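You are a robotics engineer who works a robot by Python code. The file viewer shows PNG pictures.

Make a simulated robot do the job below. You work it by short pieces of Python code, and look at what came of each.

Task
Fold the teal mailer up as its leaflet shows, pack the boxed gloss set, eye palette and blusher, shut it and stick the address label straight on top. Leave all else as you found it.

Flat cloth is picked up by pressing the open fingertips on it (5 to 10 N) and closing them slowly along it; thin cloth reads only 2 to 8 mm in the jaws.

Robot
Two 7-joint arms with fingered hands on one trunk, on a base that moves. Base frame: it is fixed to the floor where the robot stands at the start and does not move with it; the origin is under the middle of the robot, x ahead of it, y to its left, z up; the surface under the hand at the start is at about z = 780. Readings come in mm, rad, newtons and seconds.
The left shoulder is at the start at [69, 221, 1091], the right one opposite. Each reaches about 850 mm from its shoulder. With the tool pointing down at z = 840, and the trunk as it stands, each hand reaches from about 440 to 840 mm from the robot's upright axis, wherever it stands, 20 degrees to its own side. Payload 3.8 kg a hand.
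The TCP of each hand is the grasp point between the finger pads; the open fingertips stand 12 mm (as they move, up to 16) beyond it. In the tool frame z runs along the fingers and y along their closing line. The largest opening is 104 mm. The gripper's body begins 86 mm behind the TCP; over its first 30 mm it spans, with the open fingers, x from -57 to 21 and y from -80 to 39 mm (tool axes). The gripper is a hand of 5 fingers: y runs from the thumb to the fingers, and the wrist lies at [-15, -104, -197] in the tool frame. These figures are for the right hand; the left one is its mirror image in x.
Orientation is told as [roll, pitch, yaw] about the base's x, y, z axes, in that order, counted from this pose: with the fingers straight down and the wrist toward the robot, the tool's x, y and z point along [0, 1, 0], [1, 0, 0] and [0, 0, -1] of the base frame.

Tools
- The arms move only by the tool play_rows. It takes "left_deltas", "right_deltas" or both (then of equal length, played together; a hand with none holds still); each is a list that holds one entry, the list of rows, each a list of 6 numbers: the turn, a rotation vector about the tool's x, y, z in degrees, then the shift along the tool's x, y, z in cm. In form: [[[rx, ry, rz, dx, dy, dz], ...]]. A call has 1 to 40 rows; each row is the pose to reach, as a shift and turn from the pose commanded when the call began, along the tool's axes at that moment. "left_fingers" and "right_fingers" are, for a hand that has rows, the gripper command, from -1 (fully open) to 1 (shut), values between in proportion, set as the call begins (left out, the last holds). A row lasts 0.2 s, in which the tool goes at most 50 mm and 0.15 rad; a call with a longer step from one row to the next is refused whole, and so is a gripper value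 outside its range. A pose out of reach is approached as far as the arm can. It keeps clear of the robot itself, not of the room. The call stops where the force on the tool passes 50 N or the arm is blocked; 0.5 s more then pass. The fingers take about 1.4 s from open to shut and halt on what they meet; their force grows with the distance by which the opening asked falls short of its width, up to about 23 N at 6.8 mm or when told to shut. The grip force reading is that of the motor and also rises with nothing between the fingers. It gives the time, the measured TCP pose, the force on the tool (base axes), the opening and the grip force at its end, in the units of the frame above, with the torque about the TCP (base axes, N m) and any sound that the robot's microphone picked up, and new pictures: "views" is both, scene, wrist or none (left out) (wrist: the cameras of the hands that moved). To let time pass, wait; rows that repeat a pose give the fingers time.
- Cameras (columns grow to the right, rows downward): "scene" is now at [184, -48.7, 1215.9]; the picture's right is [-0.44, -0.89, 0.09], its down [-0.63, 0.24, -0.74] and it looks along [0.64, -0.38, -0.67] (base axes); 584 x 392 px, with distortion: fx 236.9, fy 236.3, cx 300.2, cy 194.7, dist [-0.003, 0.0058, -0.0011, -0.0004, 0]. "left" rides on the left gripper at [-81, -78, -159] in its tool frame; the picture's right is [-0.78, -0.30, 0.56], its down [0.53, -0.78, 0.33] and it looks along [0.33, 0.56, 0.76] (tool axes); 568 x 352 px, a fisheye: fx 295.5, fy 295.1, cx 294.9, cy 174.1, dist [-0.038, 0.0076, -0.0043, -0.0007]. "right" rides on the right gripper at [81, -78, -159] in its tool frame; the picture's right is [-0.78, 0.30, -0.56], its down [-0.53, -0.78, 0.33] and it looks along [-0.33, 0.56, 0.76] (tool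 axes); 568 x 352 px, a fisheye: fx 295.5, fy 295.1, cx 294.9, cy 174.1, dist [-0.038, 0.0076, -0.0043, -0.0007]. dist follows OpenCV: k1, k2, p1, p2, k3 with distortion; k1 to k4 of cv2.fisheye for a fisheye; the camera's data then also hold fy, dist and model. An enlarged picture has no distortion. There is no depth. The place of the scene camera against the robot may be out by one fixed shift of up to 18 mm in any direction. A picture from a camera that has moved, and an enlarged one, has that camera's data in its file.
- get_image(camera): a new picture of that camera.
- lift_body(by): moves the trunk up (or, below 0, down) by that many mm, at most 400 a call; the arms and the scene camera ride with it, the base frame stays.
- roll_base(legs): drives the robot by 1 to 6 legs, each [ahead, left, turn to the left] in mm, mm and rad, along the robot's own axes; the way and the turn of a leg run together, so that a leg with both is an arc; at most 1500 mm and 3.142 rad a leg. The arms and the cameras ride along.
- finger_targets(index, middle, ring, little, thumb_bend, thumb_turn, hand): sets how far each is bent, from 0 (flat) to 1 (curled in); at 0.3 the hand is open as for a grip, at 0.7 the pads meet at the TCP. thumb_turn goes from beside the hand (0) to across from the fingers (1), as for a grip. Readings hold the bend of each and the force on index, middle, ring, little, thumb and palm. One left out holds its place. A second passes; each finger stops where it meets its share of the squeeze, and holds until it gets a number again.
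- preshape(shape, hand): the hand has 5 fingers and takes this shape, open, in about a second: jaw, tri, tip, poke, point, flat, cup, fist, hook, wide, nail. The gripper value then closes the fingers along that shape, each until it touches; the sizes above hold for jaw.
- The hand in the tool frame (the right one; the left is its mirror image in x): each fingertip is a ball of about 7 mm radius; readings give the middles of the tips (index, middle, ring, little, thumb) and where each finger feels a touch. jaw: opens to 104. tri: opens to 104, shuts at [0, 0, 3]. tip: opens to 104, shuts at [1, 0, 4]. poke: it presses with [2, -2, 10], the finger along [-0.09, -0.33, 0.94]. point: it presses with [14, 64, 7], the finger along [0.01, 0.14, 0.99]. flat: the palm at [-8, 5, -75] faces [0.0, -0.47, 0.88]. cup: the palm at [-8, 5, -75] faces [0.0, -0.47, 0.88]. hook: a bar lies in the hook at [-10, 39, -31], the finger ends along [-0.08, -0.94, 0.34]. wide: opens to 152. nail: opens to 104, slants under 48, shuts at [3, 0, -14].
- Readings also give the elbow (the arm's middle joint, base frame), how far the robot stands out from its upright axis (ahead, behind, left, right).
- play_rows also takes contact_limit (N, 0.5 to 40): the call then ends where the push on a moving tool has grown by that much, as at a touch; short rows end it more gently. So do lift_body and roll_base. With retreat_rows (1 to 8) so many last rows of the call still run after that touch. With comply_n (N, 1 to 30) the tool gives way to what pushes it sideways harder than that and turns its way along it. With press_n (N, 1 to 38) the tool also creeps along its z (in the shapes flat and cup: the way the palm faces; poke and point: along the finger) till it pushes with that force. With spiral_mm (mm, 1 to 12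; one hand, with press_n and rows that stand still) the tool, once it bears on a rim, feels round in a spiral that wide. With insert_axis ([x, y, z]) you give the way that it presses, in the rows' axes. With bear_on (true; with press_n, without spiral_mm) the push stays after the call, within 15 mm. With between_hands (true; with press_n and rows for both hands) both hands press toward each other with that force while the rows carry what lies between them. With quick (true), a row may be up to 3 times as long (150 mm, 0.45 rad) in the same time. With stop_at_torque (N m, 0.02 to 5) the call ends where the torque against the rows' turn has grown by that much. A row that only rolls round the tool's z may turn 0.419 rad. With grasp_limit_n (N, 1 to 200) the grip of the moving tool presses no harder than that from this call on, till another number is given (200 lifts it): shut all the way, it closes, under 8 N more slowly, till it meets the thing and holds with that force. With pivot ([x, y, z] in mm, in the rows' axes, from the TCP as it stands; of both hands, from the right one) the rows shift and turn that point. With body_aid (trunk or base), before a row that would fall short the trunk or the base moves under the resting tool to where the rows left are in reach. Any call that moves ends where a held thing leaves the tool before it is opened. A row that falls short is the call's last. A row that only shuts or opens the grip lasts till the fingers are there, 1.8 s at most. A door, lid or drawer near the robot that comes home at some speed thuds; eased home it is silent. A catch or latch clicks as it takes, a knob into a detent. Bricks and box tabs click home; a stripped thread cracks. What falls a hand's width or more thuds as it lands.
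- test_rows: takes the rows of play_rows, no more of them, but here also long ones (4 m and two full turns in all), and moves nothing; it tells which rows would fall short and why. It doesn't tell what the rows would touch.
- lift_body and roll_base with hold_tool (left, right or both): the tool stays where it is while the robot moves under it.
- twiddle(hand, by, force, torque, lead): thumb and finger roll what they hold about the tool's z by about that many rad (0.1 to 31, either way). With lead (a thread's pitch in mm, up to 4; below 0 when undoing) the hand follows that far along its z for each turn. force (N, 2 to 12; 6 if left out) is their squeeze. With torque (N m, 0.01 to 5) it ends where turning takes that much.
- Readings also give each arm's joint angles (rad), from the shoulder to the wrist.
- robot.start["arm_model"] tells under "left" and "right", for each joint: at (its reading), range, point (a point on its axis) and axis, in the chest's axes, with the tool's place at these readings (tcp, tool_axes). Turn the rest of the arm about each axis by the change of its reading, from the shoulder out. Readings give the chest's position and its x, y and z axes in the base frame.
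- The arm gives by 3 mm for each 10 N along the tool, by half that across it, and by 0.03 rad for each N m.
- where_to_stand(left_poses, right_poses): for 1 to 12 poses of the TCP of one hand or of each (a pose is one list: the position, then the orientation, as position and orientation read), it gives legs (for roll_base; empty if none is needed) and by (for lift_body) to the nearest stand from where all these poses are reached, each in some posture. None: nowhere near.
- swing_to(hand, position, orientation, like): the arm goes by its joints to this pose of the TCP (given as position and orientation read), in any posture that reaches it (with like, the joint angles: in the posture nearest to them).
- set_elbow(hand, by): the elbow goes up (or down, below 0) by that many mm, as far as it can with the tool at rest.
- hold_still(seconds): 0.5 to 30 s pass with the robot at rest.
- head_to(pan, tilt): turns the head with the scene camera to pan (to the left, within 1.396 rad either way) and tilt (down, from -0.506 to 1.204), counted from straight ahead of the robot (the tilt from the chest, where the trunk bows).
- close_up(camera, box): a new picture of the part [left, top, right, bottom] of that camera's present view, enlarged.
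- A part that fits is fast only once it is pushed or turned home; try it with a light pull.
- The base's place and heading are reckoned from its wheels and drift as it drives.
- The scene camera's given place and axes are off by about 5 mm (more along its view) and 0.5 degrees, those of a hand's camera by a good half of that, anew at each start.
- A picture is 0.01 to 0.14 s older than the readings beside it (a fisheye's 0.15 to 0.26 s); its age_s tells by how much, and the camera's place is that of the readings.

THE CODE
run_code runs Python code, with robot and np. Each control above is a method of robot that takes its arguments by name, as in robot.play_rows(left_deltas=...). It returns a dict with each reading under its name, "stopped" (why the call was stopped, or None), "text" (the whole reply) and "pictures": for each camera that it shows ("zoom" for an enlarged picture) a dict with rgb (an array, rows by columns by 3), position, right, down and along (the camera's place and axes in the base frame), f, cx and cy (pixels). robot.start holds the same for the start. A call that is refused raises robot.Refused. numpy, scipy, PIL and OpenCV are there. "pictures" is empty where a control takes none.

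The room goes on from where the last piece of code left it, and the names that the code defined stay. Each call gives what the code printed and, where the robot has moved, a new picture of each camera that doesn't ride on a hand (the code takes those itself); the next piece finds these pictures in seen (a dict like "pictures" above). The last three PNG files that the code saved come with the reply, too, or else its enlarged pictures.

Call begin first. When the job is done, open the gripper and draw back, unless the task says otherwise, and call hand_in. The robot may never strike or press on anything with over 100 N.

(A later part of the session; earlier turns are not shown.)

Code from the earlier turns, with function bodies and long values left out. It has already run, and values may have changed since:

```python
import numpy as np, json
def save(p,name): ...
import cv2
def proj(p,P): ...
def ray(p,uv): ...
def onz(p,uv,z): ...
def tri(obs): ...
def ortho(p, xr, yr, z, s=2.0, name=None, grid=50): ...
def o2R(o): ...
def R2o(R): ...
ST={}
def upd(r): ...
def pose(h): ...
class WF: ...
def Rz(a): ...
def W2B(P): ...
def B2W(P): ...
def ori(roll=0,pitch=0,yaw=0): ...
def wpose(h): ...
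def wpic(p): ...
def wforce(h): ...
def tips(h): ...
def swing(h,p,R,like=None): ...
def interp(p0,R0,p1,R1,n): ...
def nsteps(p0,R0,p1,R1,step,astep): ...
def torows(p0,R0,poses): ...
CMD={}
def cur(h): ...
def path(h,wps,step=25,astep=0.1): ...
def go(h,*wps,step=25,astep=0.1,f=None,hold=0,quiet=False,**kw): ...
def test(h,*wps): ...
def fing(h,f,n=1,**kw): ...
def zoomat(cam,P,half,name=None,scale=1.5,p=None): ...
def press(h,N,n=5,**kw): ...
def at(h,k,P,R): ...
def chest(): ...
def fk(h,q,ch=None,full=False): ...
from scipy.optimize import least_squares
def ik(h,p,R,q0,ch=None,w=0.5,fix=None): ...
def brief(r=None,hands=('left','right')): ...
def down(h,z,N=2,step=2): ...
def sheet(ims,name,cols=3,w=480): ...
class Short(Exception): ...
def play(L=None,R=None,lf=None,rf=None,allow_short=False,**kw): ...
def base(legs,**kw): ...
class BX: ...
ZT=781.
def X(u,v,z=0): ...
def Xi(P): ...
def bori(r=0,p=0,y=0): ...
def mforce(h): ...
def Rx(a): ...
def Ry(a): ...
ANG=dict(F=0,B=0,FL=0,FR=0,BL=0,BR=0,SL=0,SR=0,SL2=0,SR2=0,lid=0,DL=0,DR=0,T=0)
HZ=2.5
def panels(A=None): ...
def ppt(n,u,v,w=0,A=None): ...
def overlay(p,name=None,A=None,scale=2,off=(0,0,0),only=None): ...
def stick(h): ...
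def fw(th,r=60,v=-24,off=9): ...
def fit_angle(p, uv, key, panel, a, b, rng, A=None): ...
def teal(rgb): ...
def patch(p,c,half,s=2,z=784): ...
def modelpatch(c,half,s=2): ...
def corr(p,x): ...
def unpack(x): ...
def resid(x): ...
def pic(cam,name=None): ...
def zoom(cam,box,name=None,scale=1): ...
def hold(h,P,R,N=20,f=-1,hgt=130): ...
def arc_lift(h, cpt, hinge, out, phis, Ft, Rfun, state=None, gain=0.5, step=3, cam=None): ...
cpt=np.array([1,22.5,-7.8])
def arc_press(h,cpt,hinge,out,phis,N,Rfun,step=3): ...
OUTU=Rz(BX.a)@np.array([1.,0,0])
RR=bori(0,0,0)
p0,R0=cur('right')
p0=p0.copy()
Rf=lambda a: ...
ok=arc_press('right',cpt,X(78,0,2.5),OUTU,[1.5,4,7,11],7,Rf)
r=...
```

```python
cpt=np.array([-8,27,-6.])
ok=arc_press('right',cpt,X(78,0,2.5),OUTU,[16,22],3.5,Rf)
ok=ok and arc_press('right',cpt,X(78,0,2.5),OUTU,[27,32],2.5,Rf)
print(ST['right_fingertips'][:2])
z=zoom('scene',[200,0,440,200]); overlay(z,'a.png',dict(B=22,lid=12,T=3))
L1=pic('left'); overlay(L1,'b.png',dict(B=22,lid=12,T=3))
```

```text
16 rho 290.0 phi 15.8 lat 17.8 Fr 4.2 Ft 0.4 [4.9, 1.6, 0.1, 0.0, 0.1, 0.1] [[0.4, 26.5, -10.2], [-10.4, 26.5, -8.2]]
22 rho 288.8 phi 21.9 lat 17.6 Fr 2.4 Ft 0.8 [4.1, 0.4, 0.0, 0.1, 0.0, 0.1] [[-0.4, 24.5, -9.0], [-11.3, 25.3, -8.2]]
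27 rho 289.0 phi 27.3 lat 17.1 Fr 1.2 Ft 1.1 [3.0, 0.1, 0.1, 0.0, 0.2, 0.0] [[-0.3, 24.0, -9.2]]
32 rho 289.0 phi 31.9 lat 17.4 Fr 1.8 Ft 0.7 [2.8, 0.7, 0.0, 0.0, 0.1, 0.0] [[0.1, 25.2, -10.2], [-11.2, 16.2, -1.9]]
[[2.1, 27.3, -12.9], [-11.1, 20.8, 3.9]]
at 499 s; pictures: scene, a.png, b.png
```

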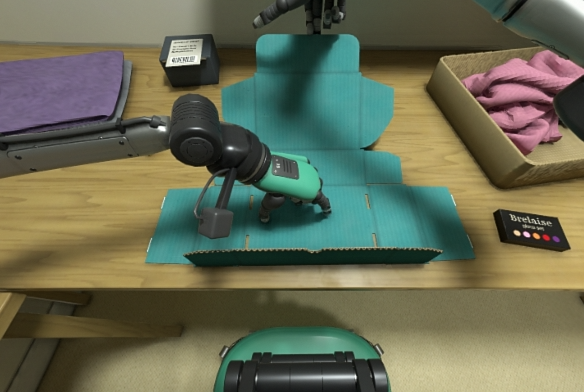

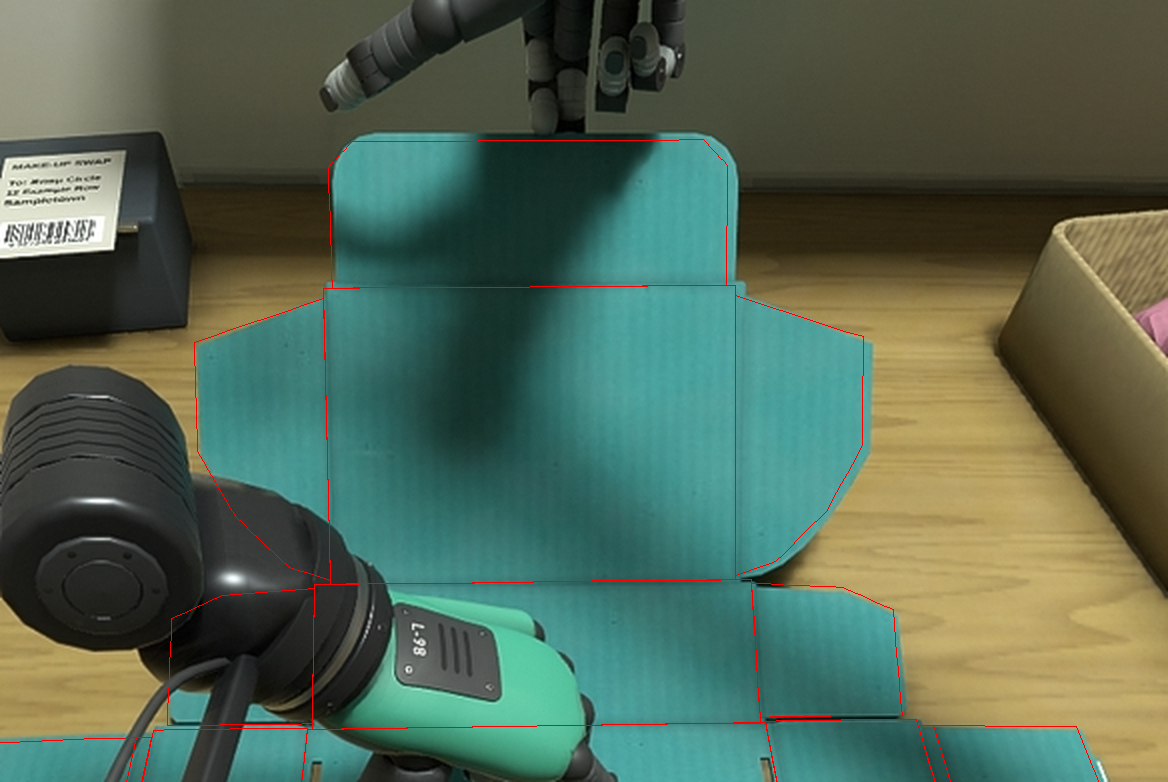

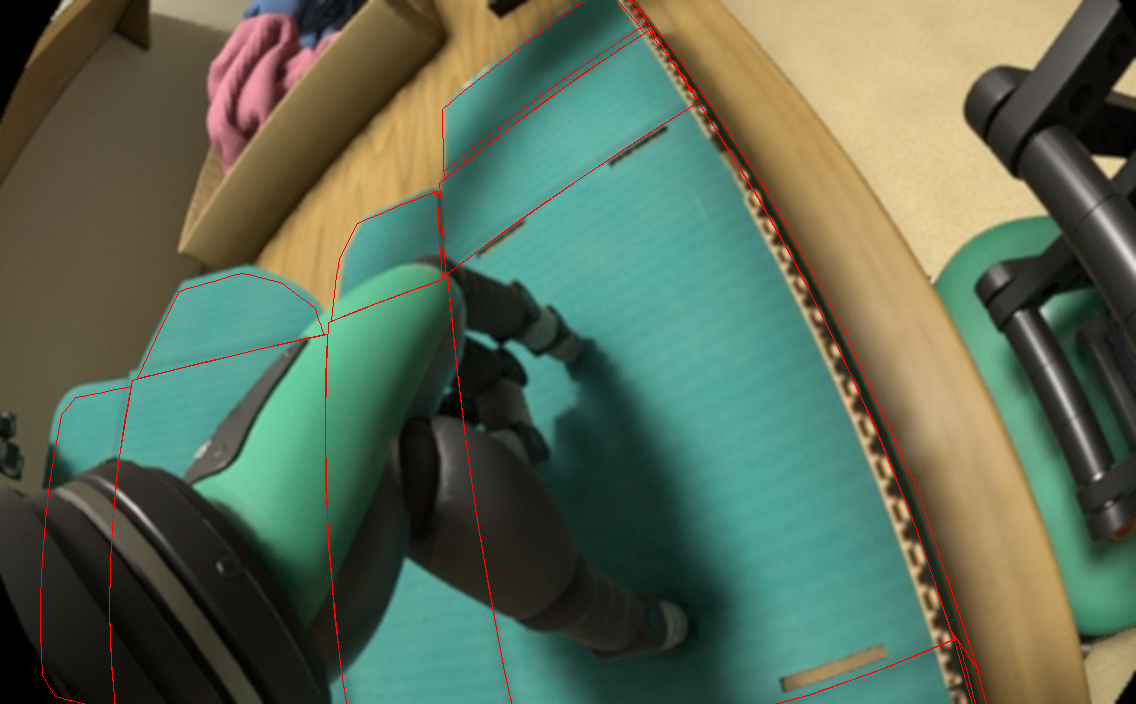

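```python
upd(robot.finger_targets(hand='right',index=0.4)); r=upd(robot.hold_still(seconds=1)); print(r['right_fingertips'][:2],r['right_finger forces'],Xi(tips('right')[1]))
CMD.pop('right',None)
H=X(77,0,2.5)
def pol(rho,ph,lat): return H+OUTU*rho*np.cos(np.radians(ph))+np.array([0,0,rho*np.sin(np.radians(ph))])+Rz(BX.a)@np.array([0,lat,0])
c=tips('right')[1]-H; print(np.hypot(c@OUTU,c[2]),np.degrees(np.arctan2(c[2],c@OUTU)))
Rg=lambda ph: bori(0,-0.55*max(0,ph-32),0)
wps=[at('right',1,pol(r_,ph,-20),Rg(ph)) for ph,r_ in[(33,278),(38,276),(44,275),(50,275),(56,275),(62,275)]]
t=test('right',*wps)
if 'every row' in t['text']:
    go('right',*wps,step=6,hold=3); print(mforce('right'),ST['right_touch'])
L1=pic('left'); overlay(L1,'b.png',dict(B=54,lid=12,T=3))
```

```text
[[4.5, 47.4, 0.4], [-13.5, 21.2, 2.9]] [0.0, 0.8, 0.1, 0.0, 0.0, 0.1] [317.05481281 -22.51453139 145.96722482]
279.659002628043 30.864380359997067
every row is in reach
right fingertips at the last pose, as now bent (base frame): [[783.0, -223.0, 1037.0], [759.0, -236.0, 1026.0], [710.0, -235.0, 1074.0], [705.0, -246.0, 1080.0], [730.0, -118.0, 1062.0]]
t=510 stop=
 right p=[  74.6   44.7 1023. ] o=[ -0.2 -16.3   0.9] F=[ 0.7 -0.6 -0.6] open=105.2 ff=[0.0, 0.9, 0.0, 0.1, 0.0, 0.0]
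[ 0.5  -0.15 -0.45] [None, [-10.1, 13.1, 1.6], None, None, None]
at 510 s; pictures: scene, b.png
```

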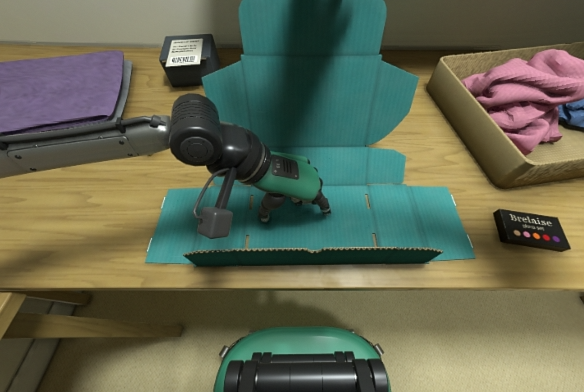

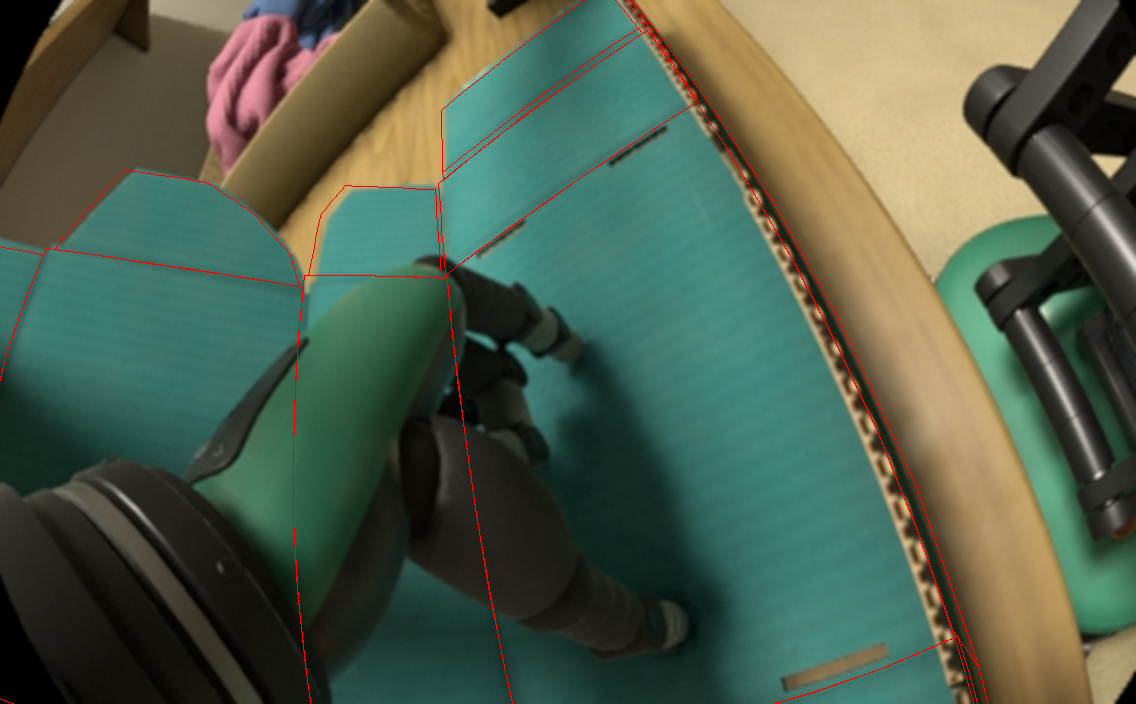

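```python
wps=[at('right',1,pol(r_,ph,-20),Rg(ph)) for ph,r_ in[(52,275),(44,275),(36,276),(30,280),(27,290),(27,310),(38,325)]]
go('right',*wps,step=8,hold=1); print(ST['right_finger forces'])
go('right',([120,-130,1030],ori(0,0,20)),([20,-180,1000],ori(0,0,40)),quiet=True)
go('left',wpose('left')[0]+[0,0,100],([-60,250,950],ori(0,0,-50)),quiet=True)
base([[-110,-10,0]])
L1=pic('left'); overlay(L1,'a.png',dict(B=32,lid=2,T=0))
R2=pic('right'); overlay(R2,'b.png',dict(B=32,lid=2,T=0))
```

```text
t=519 stop=
 right p=[203.5  42.4 988.2] o=[-0.  -3.3  0.5] F=[ 1.4  0.2 -0.3] open=104.0 ff=[0.0, 0.0, 0.1, 0.1, 0.0, 0.1]
[0.0, 0.0, 0.1, 0.1, 0.0, 0.1]
t=527 stop=
 left p=[-169.2  242.3  940.8] o=[  0.    0.8 -50.1] F=[0.4 0.6 0.5] open=98.2 ff=[0.0, 0.1, 0.0, 0.0, 0.0, 0.0]
 right p=[ -89.4 -189.4  999.4] o=[ 0.   0.  39.8] F=[ 0.3 -0.3 -0.1] open=104.0 ff=[0.0, 0.0, 0.0, 0.0, 0.0, 0.1]
base [-601.    49.9    0. ] -0.4 [570.0, 378.0, 575.0, 563.0]
at 527 s; pictures: scene, a.png, b.png
```

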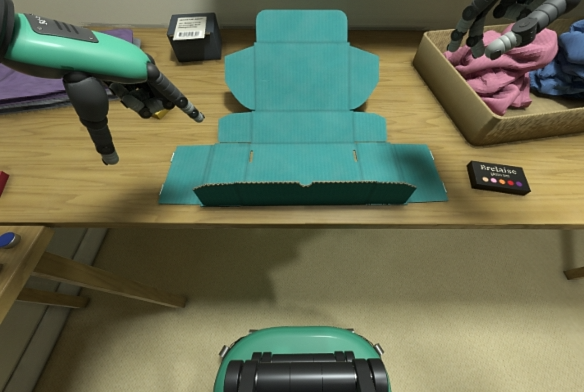

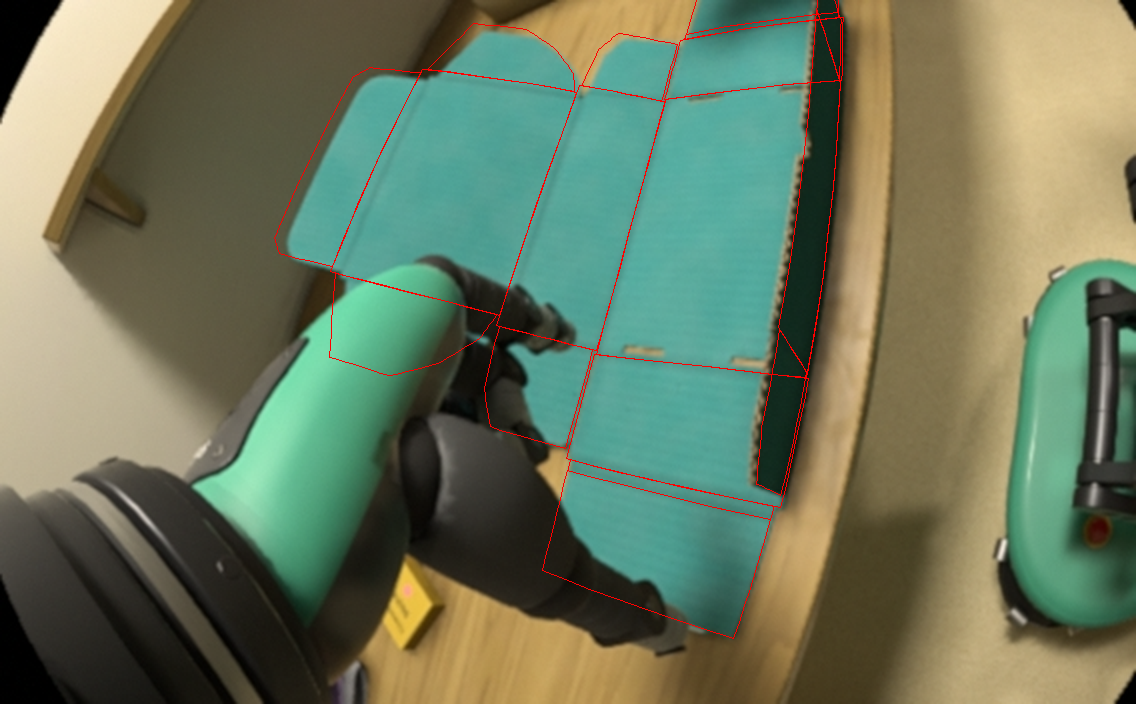

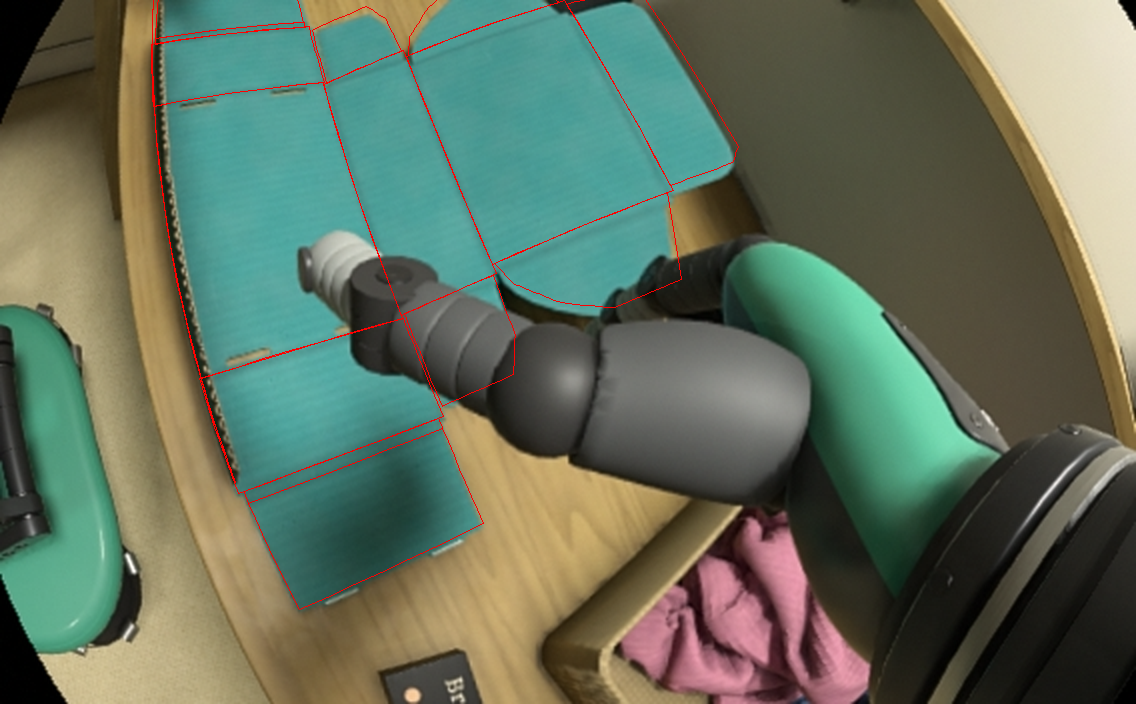

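```python
def fitpts(data,free,A0=None,show=True):
    A0=dict(ANG,**(A0 or {})); box0=(BX.u,BX.v,BX.a)
    def setx(x):
        A=dict(A0); BX.u,BX.v,BX.a=box0
        for k,val in zip(free,x):
            if k=='u': BX.u=val
            elif k=='v': BX.v=val
            elif k=='a': BX.a=np.radians(val)
            else: A[k]=val
        return A
    def res(x):
        A=setx(x); P=panels(A); out=[]
        for p,uv,n,q in data:
            T=P[n][0]; w=q[2] if len(q)>2 else 0
            out+=list(proj(p,X(*(T[0]@np.array([q[0],q[1],HZ+w])+T[1])))-np.array(uv))
        return np.array(out)
    x0=[{'u':box0[0],'v':box0[1],'a':np.degrees(box0[2])}.get(k,A0.get(k)) for k in free]
    s=least_squares(res,x0); BX.u,BX.v,BX.a=box0
    out=dict(zip(free,np.round(s.x,1)))
    if show: print(out,np.round(s.fun,1))
    return out
print(fitpts([(R2,(668/2,193/2),'lid',(294,-104)),(R2,(497/2,271/2),'lid',(152,-104)),(L1,(472/2,35/2),'DR',(272,-169))],['B','lid'],dict(B=28,lid=3)))
base([[45,0,0]])
upd(robot.preshape(shape='point',hand='left')); upd(robot.hold_still(seconds=1))
RL=bori(0,0,-88)
t=test('left',at('left',0,X(10,170,120),RL),at('left',0,X(10,170,10),RL))
def Rg(ph): 
    return bori(0,np.interp(ph,[25,60,135],[-5,-15,-25]),np.interp(ph,[25,50,90,135],[15,25,70,90]))
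wps=[at('right',1,pol(r_,ph,-60),Rg(ph)) for ph,r_ in[(38,330),(26,315),(26,276),(40,275),(60,274),(80,274),(100,274),(120,274),(135,274)]]
t=test('right',*wps)
```

```text
{'B': np.float64(24.0), 'lid': np.float64(10.2)} [-1.9  2.1 -2.2 -1.7  1.9 -3. ]
{'B': np.float64(24.0), 'lid': np.float64(10.2)}
t=529 stop=
 left p=[-124.6  244.1  941.5] o=[ -0.1   0.8 -50.1] F=[ 0.3 -0.9 -0.2] open=98.2 ff=[0.0, 0.0, 0.1, 0.0, 0.0, 0.2]
 right p=[ -44.3 -190.9  997.7] o=[ 0.   0.1 39.8] F=[-0.3  0.   0. ] open=104.0 ff=[0.1, 0.1, 0.1, 0.0, 0.0, 0.0]
base [-558.1   47.8    0. ] 0.0 [571.0, 363.0, 575.0, 563.0]
every row is in reach
left fingertips at the last pose, as now bent (base frame): [[610.0, -2.0, 791.0], [647.0, 62.0, 849.0], [662.0, 62.0, 854.0], [674.0, 60.0, 858.0], [612.0, 31.0, 818.0]]
every row is in reach
right fingertips at the last pose, as now bent (base frame): [[423.0, -168.0, 993.0], [433.0, -197.0, 979.0], [436.0, -246.0, 1024.0], [447.0, -252.0, 1029.0], [320.0, -224.0, 1011.0]]
at 531 s; pictures: scene
```

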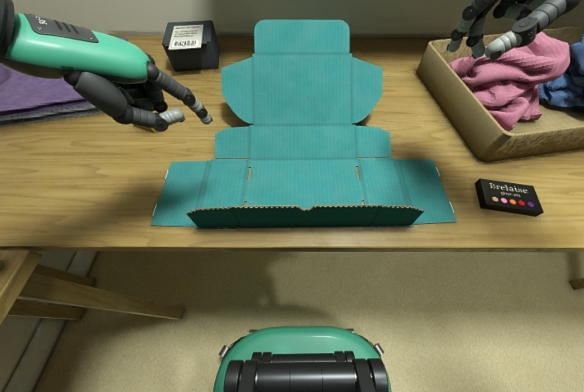

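```python
def tealmap(p):
    a=cv2.GaussianBlur(np.asarray(p['rgb']).astype(np.float32),(0,0),0.6); s=a.sum(-1)+12
    t=(a[...,2]-a[...,0])/s; g=(a[...,1]-a[...,2])/s
    return np.where((g>0.75*t)&(g>0.075),-0.02,t).astype(np.float32)
def autofit(pics,free,A0=None,iters=(10,6,3),apply=True,skip=()):
    A0=dict(ANG,**(A0 or {})); box0=(BX.u,BX.v,BX.a)
    def setx(x):
        A=dict(A0); BX.u,BX.v,BX.a=box0
        for k,val in zip(free,x):
            if k=='u': BX.u=val
            elif k=='v': BX.v=val
            elif k=='a': BX.a=np.radians(val)
            else: A[k]=val
        return A
    def world(T,q): return np.array([BX.u,BX.v,ZT])+(q@T[0].T+T[1])@Rz(BX.a).T
    x0=np.array([{'u':box0[0],'v':box0[1],'a':np.degrees(box0[2])}.get(k,A0.get(k)) for k in free],float); x=x0.copy()
    tm=[tealmap(p) for p in pics]
    for W in iters:
        P=panels(setx(x)); ms=[]
        for pi,p in enumerate(pics):
            Hh,Ww=tm[pi].shape; M=np.zeros((Hh,Ww),np.uint8); sc=max(1,p['f']/300)
            for n,(T,poly) in P.items():
                q=np.vstack([np.linspace(poly[i],poly[(i+1)%len(poly)],8) for i in range(len(poly))]); uv=proj(p,world(T,q))
                if np.abs(uv).max()<5000: cv2.fillPoly(M,[np.round(uv).astype(np.int32)],1)
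            for n,(T,poly) in P.items():
                if n in skip: continue
                for i in range(len(poly)):
                    a,b=poly[i],poly[(i+1)%len(poly)]; L=np.linalg.norm(b-a)
                    if L<30: continue
                    for s_ in np.linspace(0.15,0.85,max(2,int(L/14))):
                        q=a+(b-a)*s_; uv,uv2=proj(p,world(T,np.array([q,q+(b-a)/L])))
                        if not(W*sc+3<uv[0]<Ww-W*sc-4 and W*sc+3<uv[1]<Hh-W*sc-4): continue
                        d=uv2-uv; nn=np.array([d[1],-d[0]])/(np.linalg.norm(d)+1e-9)
                        m1=M[int(round(uv[1]+3*nn[1])),int(round(uv[0]+3*nn[0]))]; m2=M[int(round(uv[1]-3*nn[1])),int(round(uv[0]-3*nn[0]))]
                        if m1==m2: continue
                        if m1: nn=-nn
                        ts=np.arange(-W*sc,W*sc+.01,0.5); xy=(uv+ts[:,None]*nn).astype(np.float32)
                        pr=cv2.remap(tm[pi],xy[None,:,0],xy[None,:,1],cv2.INTER_LINEAR)[0]
                        thr=0.06; cr=np.where((pr[:-1]>thr)&(pr[1:]<=thr))[0]
                        if len(cr)==0: continue
                        k=cr[np.argmin(abs(ts[cr]))]; tt=ts[k]+0.5*(pr[k]-thr)/(pr[k]-pr[k+1])
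                        ms.append((pi,n,q,uv+tt*nn,nn/sc))
        groups={}
        for m in ms: groups.setdefault((m[0],m[1]),[]).append(m)
        G=[(pi,n,np.array([m[2] for m in g]),np.array([m[3] for m in g]),np.array([m[4] for m in g])) for (pi,n),g in groups.items()]
        def res(x):
            P=panels(setx(x)); return np.concatenate([((proj(pics[pi],world(P[n][0],q))-t)*nn).sum(1) for pi,n,q,t,nn in G]+[(x-x0)*0.03])
        s=least_squares(res,x,loss='cauchy',f_scale=max(0.8,W/5)); x=s.x
    A=setx(x)
    try: sd=np.sqrt(np.diag(np.linalg.inv(s.jac.T@s.jac)))
    except Exception: sd=np.zeros(len(x))
    print('fit',{k:'%.1f(%.1f)'%(v,e) for k,v,e in zip(free,x,sd)},'n',len(ms),'med %.2f'%np.median(abs(s.fun)))
    if apply: ANG.update({k:A[k] for k in free if k in ANG})
    else: BX.u,BX.v,BX.a=box0
    return A
def look(free,A0=None,cams=('scene','left','right'),name='a.png',**kw):
    ps=[]
    for c in cams:
        p=pic(c)
        if c=='scene':
            P=panels(A0); uv=np.vstack([proj(p,np.array([X(*(T[0]@q+T[1])) for q in poly])) for T,poly in P.values()])
            lo=np.clip(uv.min(0)-15,0,[583,391]); hi=np.clip(uv.max(0)+15,0,[583,391]); p=zoom('scene',[*lo,*hi])
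        ps.append(p)
    A=autofit(ps,free,A0,**kw) if free else dict(ANG,**(A0 or {}))
    if name: sheet([overlay(p,None,A,1.5) for p in ps],name,2,800)
    return ps
ps=look(['u','v','a','B','lid','T','F'],dict(B=27,lid=5))
```

```text
fit {'u': '-112.2(0.2)', 'v': '48.0(0.3)', 'a': '0.0(0.1)', 'B': '23.1(1.1)', 'lid': '9.7(1.9)', 'T': '5.2(1.9)', 'F': '93.7(0.3)'} n 342 med 0.49
at 531 s; pictures: a.png
```

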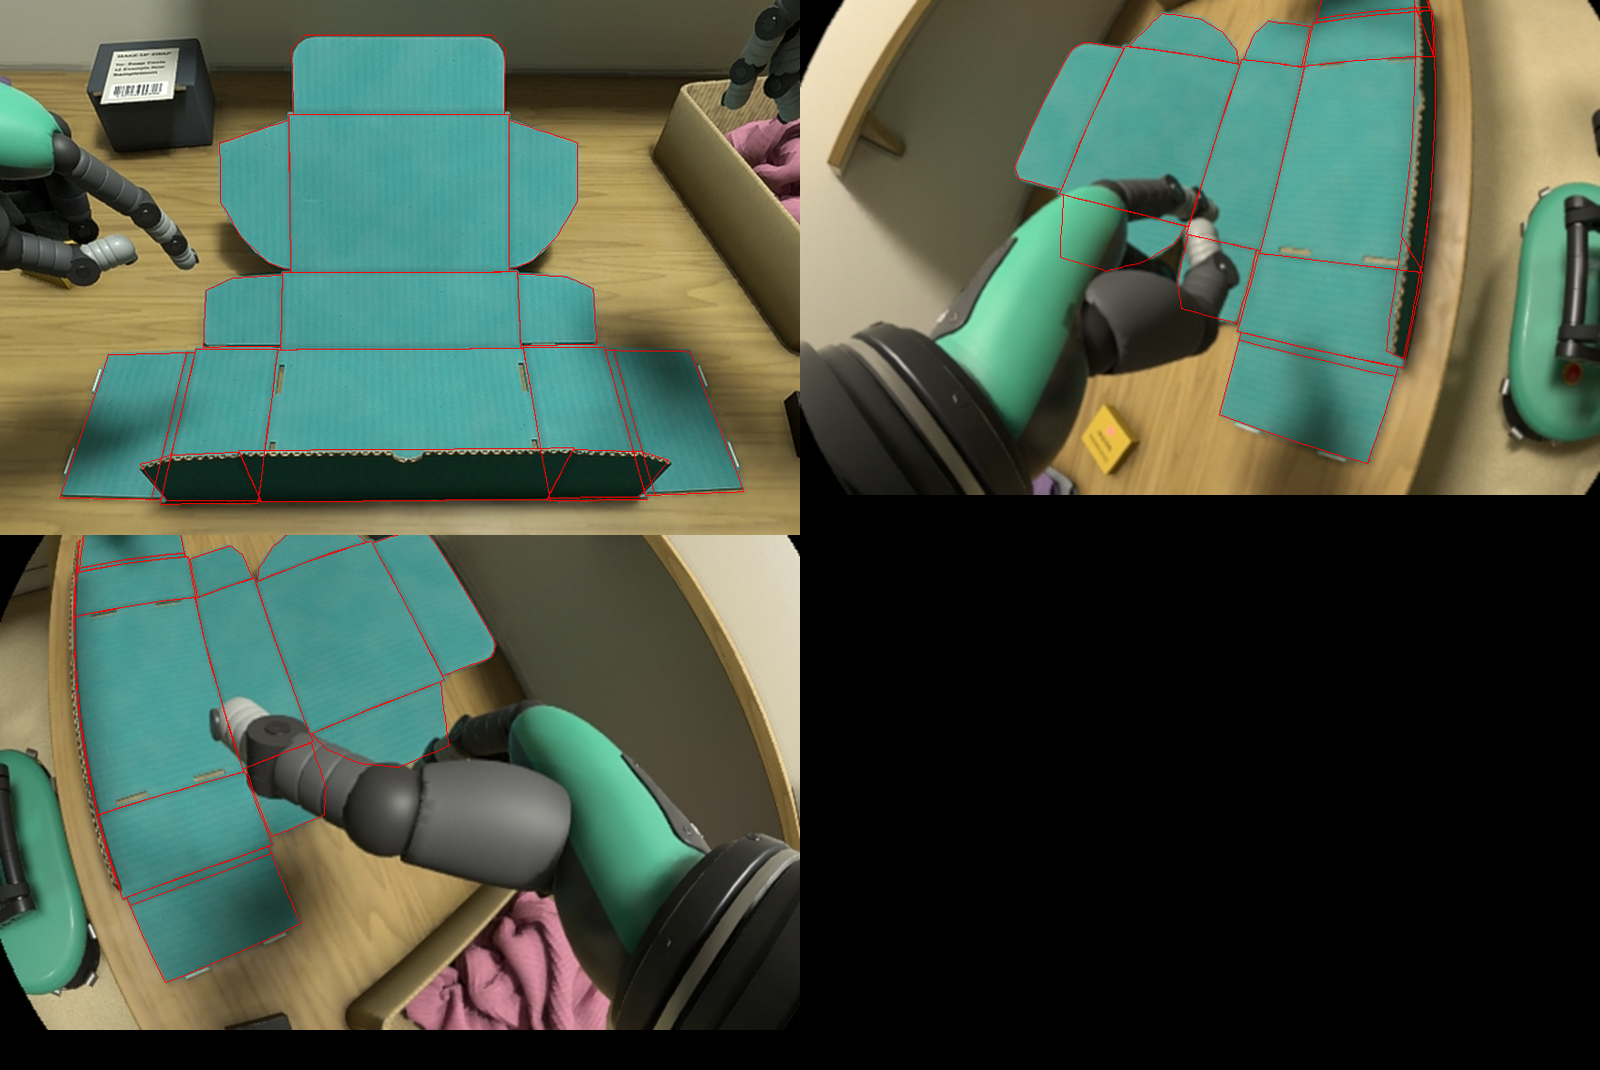

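```python
ANG['F']=88
OUTU=Rz(BX.a)@np.array([1.,0,0]); H=X(76,0,2.5)
def hold1(h,P,R,N=12,hgt=120,k=0):
    P=np.array(P,float)
    go(h,at(h,k,P+[0,0,hgt],R),quiet=True); go(h,at(h,k,P+[0,0,20],R),step=15,hold=2,quiet=True)
    p=cur(h)[0].copy(); p[2]-=22; r=go(h,p,step=2,contact_limit=2.5,quiet=True)
    press(h,N,bear_on=True); print(np.round(Xi(tips(h)[k]),1))
hold1('left',X(10,168,0),bori(0,0,-88),12)
c=ppt('T',368,-60)-H; print(np.hypot(c@OUTU,c[2]),np.degrees(np.arctan2(c[2],c@OUTU)))
print(ST['right_fingertips'][:2])
wps=[at('right',1,pol(r_,ph,-60),Rg(ph)) for ph,r_ in[(42,330),(26,318)]]
go('right',*wps,quiet=True)
wps=[at('right',1,pol(r_,ph,-60),Rg(ph)) for ph,r_ in[(27,279),(33,277),(40,276)]]
go('right',*wps,step=6,hold=2); print(ST['right_touch'])
if ST['right_finger forces'][1]>0.3:
    wps=[at('right',1,pol(274,ph,-60),Rg(ph)) for ph in range(46,101,6)]
    go('right',*wps,step=8,hold=2); print(ST['right_touch']); brief()
ps=look([],dict(B=90,lid=18,T=6))
```

```text
t=537 stop=stopped in row 9 (left hand): the force on the tool changed by as much as was asked; the commanded pose now li
 left p=[-91.7 280.1 787.7] o=[ -0.1  -0.2 -87.9] F=[-0.3 -1.   1. ] open=0.0 ff=[1.8, 0.1, 0.1, 0.0, 0.0, 0.0]
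t=539 stop=
 left p=[-90.8 279.8 785.2] o=[ -0.1  -1.3 -87.9] F=[-0.6  2.8 10.7] open=0.0 ff=[10.5, 0.0, 0.0, 0.0, 0.1, 0.0]
[  9.2 167.5   5.1]
290.70822518156797 31.547828470520443
[[6.5, 45.7, 3.6], [-9.3, 16.9, 5.1]]
t=547 stop=
 right p=[156.8  -8.7 965.5] o=[ 0.  -9.  21.2] F=[-0.3 -0.1  0.2] open=104.0 ff=[0.0, 0.3, 0.1, 0.1, 0.0, 0.1]
[None, [-10.1, 13.1, 1.6], None, None, None]
at 547 s; pictures: scene, a.png
```

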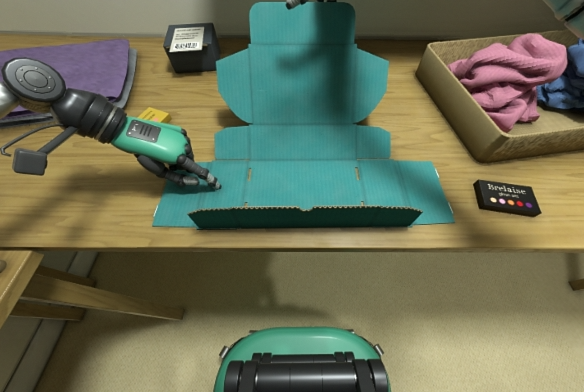

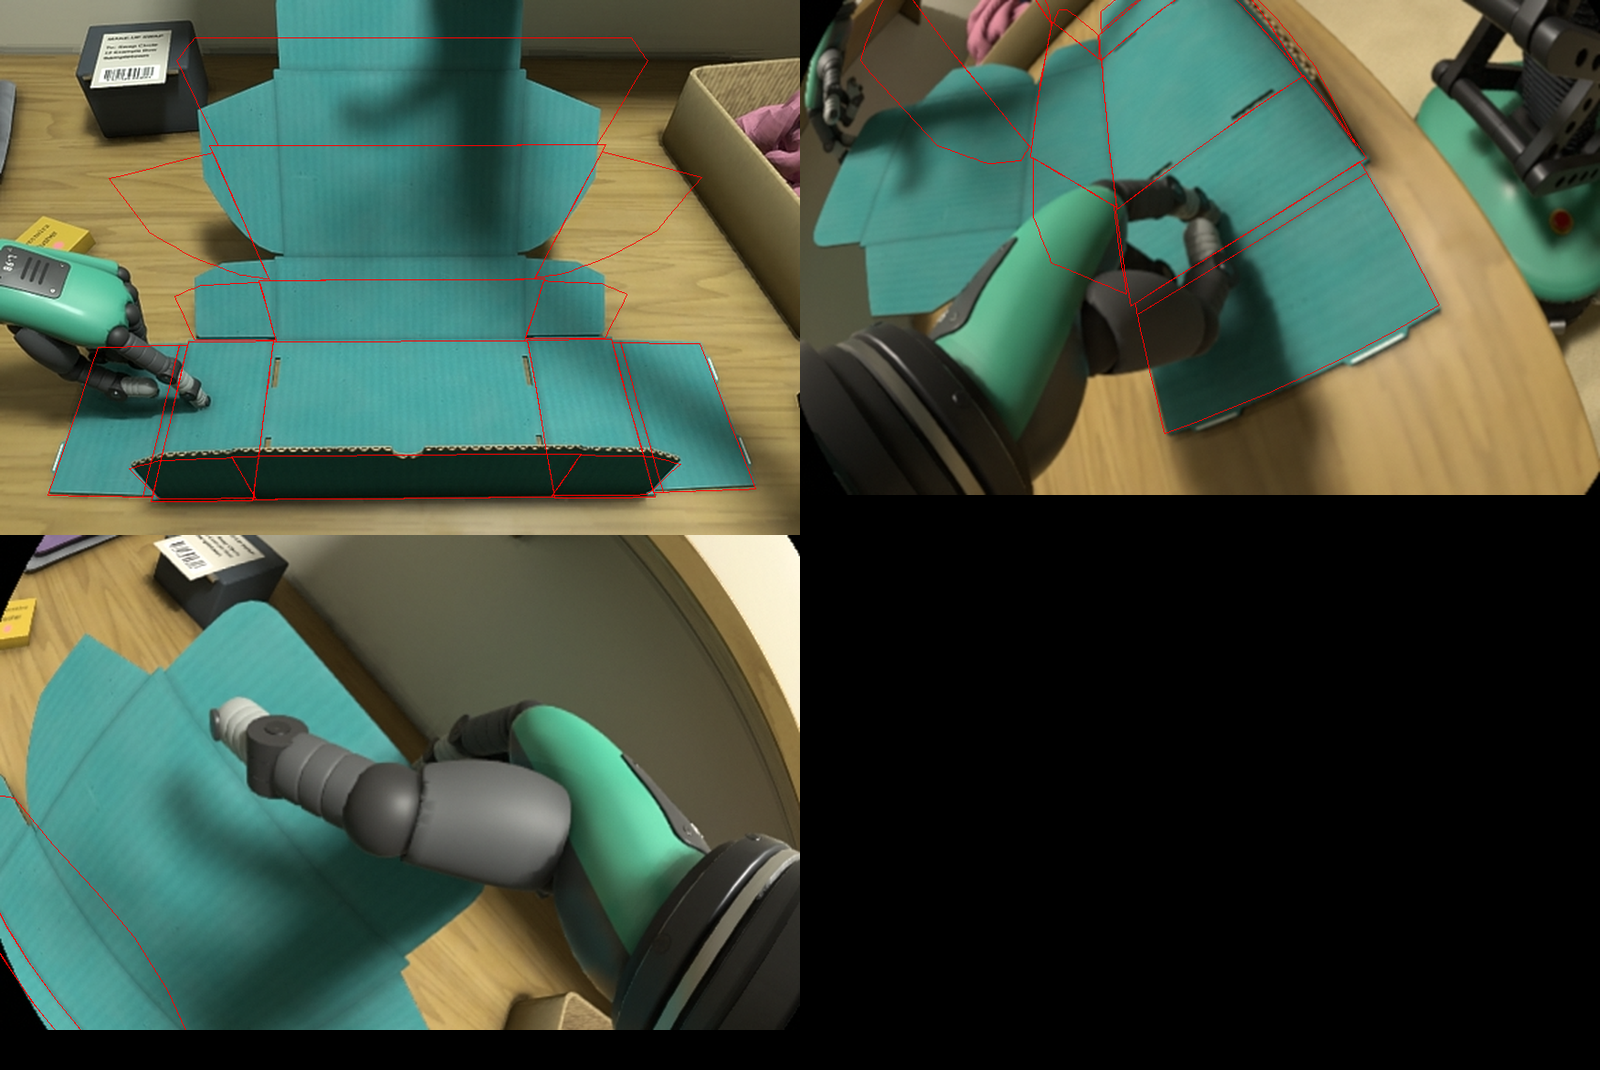

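```python
wps=[at('right',1,pol(274,ph,-60),Rg(ph)) for ph in range(46,101,6)]
go('right',*wps,step=8,hold=2); print(ST['right_touch']); brief()
ps=look(['B','lid','T'],dict(B=88,lid=18,T=6),apply=False)
```

```text
t=557 stop=
 right p=[ -99.1  -26.6 1053.9] o=[ -0.1 -20.1  74.2] F=[ 0.3  0.8 -0.5] open=102.6 ff=[0.6, 0.0, 0.0, 0.0, 0.0, 0.0]
[[12.2, 41.5, 6.7], None, None, None, None]
t=557 stop=
 left p=[-91.6 278.9 786.2] o=[ -0.3  -1.5 -87.9] F=[ 0.   1.5 12.7] open=0.0 ff=[12.1, 0.0, 0.0, 0.0, 0.1, 0.0]
 right p=[ -99.1  -26.6 1053.9] o=[ -0.1 -20.1  74.2] F=[ 0.3  0.8 -0.5] open=102.6 ff=[0.6, 0.0, 0.0, 0.0, 0.0, 0.0]
fit {'B': '83.4(0.6)', 'lid': '26.6(1.0)', 'T': '1.1(1.1)'} n 175 med 1.22
at 557 s; pictures: scene, a.png
```

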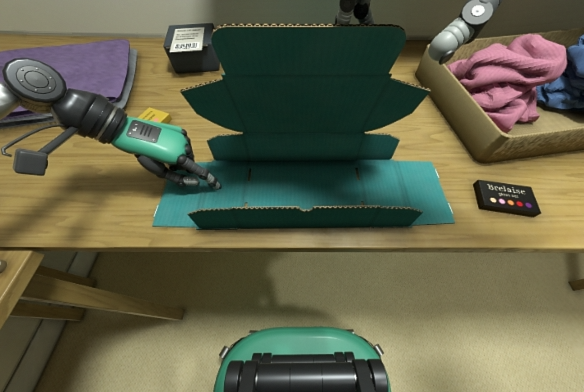

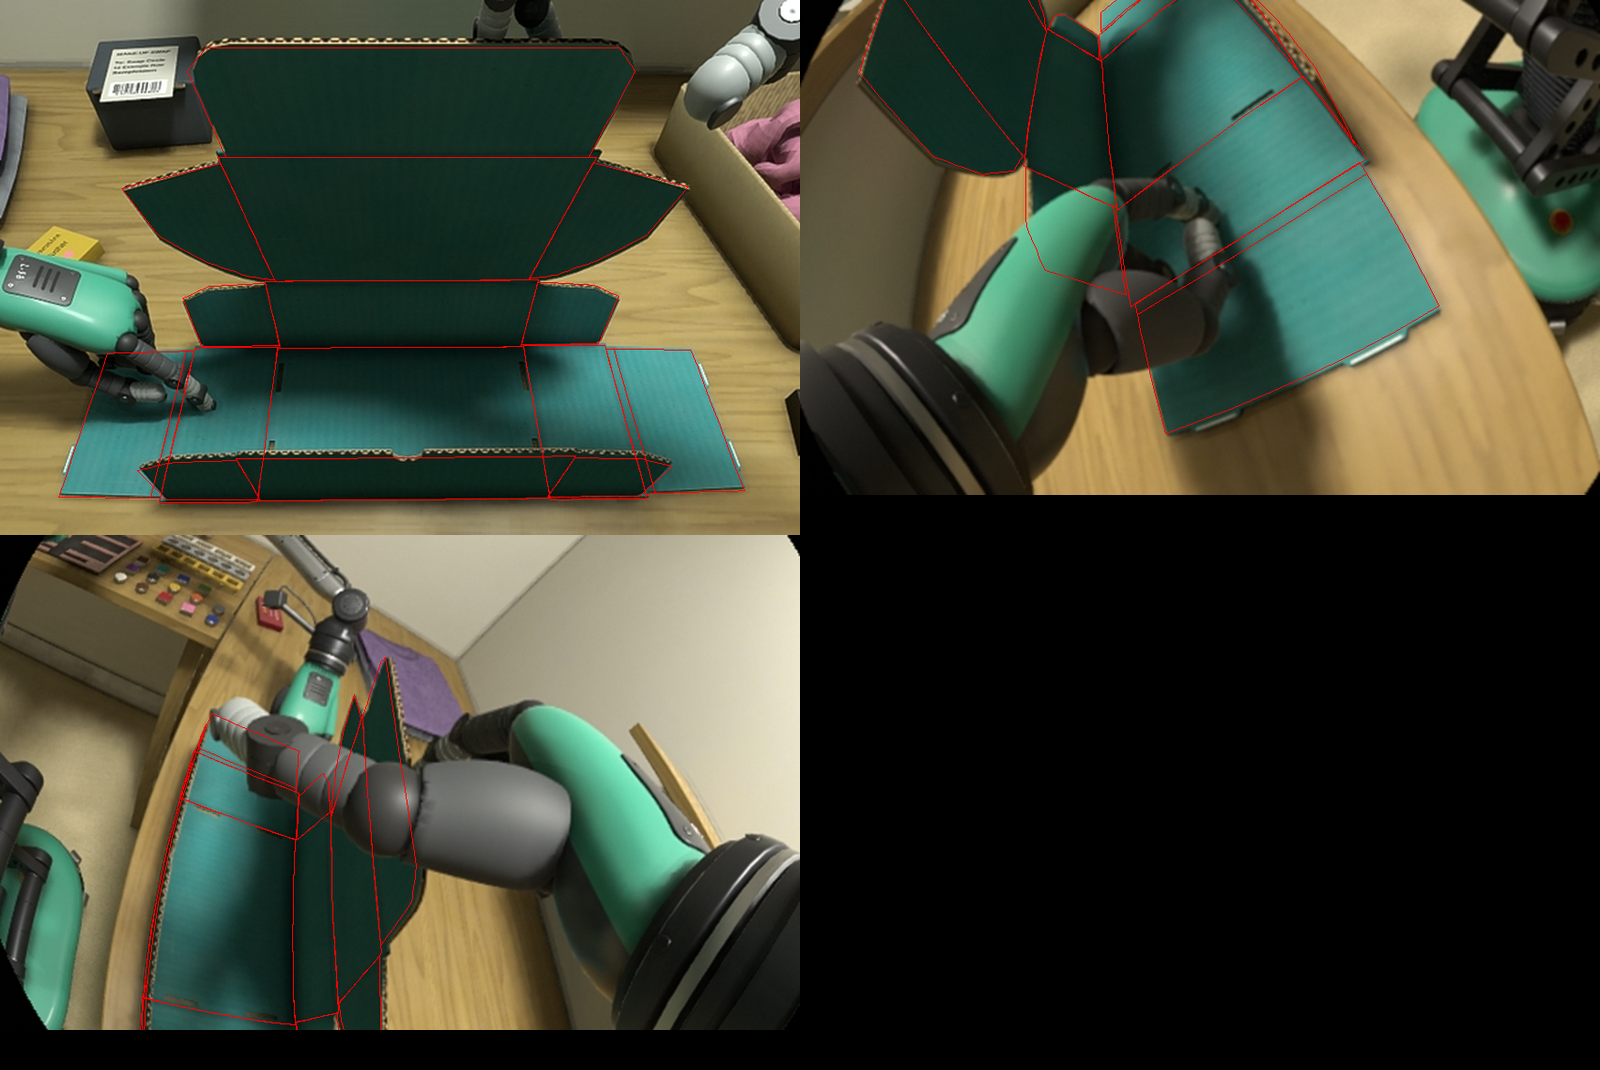

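```python
wps=[at('right',1,pol(270,ph,-60),Rg(ph)) for ph in range(105,131,5)]
go('right',*wps,step=8,hold=2); print(ST['right_touch'])
ps=look(['B','lid','T'],dict(B=108,lid=32,T=3),apply=False,cams=('scene','left'),name='b.png')
upd(robot.hold_still(seconds=2))
wps=[at('right',1,pol(270,ph,-60),Rg(ph)) for ph in range(124,74,-6)]
go('right',*wps,step=10,hold=1); print(ST['right_finger forces'])
go('right',cur('right')[0]+[0,-130,20],([-60,-230,1000],ori(0,0,50)),quiet=True)
ps=look(['B','lid','T'],dict(B=72,lid=18,T=3))
```

```text
t=561 stop=
 right p=[-219.8  -29.7  989. ] o=[ -0.1 -24.5  87.8] F=[-0.4  0.1  0.5] open=104.1 ff=[0.0, 0.5, 0.1, 0.0, 0.0, 0.0]
[None, [-4.8, 15.7, 13.5], None, None, None]
fit {'B': '114.0(0.2)', 'lid': '22.8(0.4)', 'T': '3.0(33.3)'} n 161 med 0.78
t=569 stop=
 right p=[  12.   -20.2 1046.2] o=[  0.2 -17.2  54.5] F=[ 0.8 -0.4 -0.2] open=103.7 ff=[0.1, 0.0, 0.0, 0.0, 0.0, 0.0]
[0.1, 0.0, 0.0, 0.0, 0.0, 0.0]
fit {'B': '82.7(0.6)', 'lid': '15.4(1.1)', 'T': '-1.2(3.1)'} n 164 med 1.16
at 572 s; pictures: scene, b.png, a.png
```

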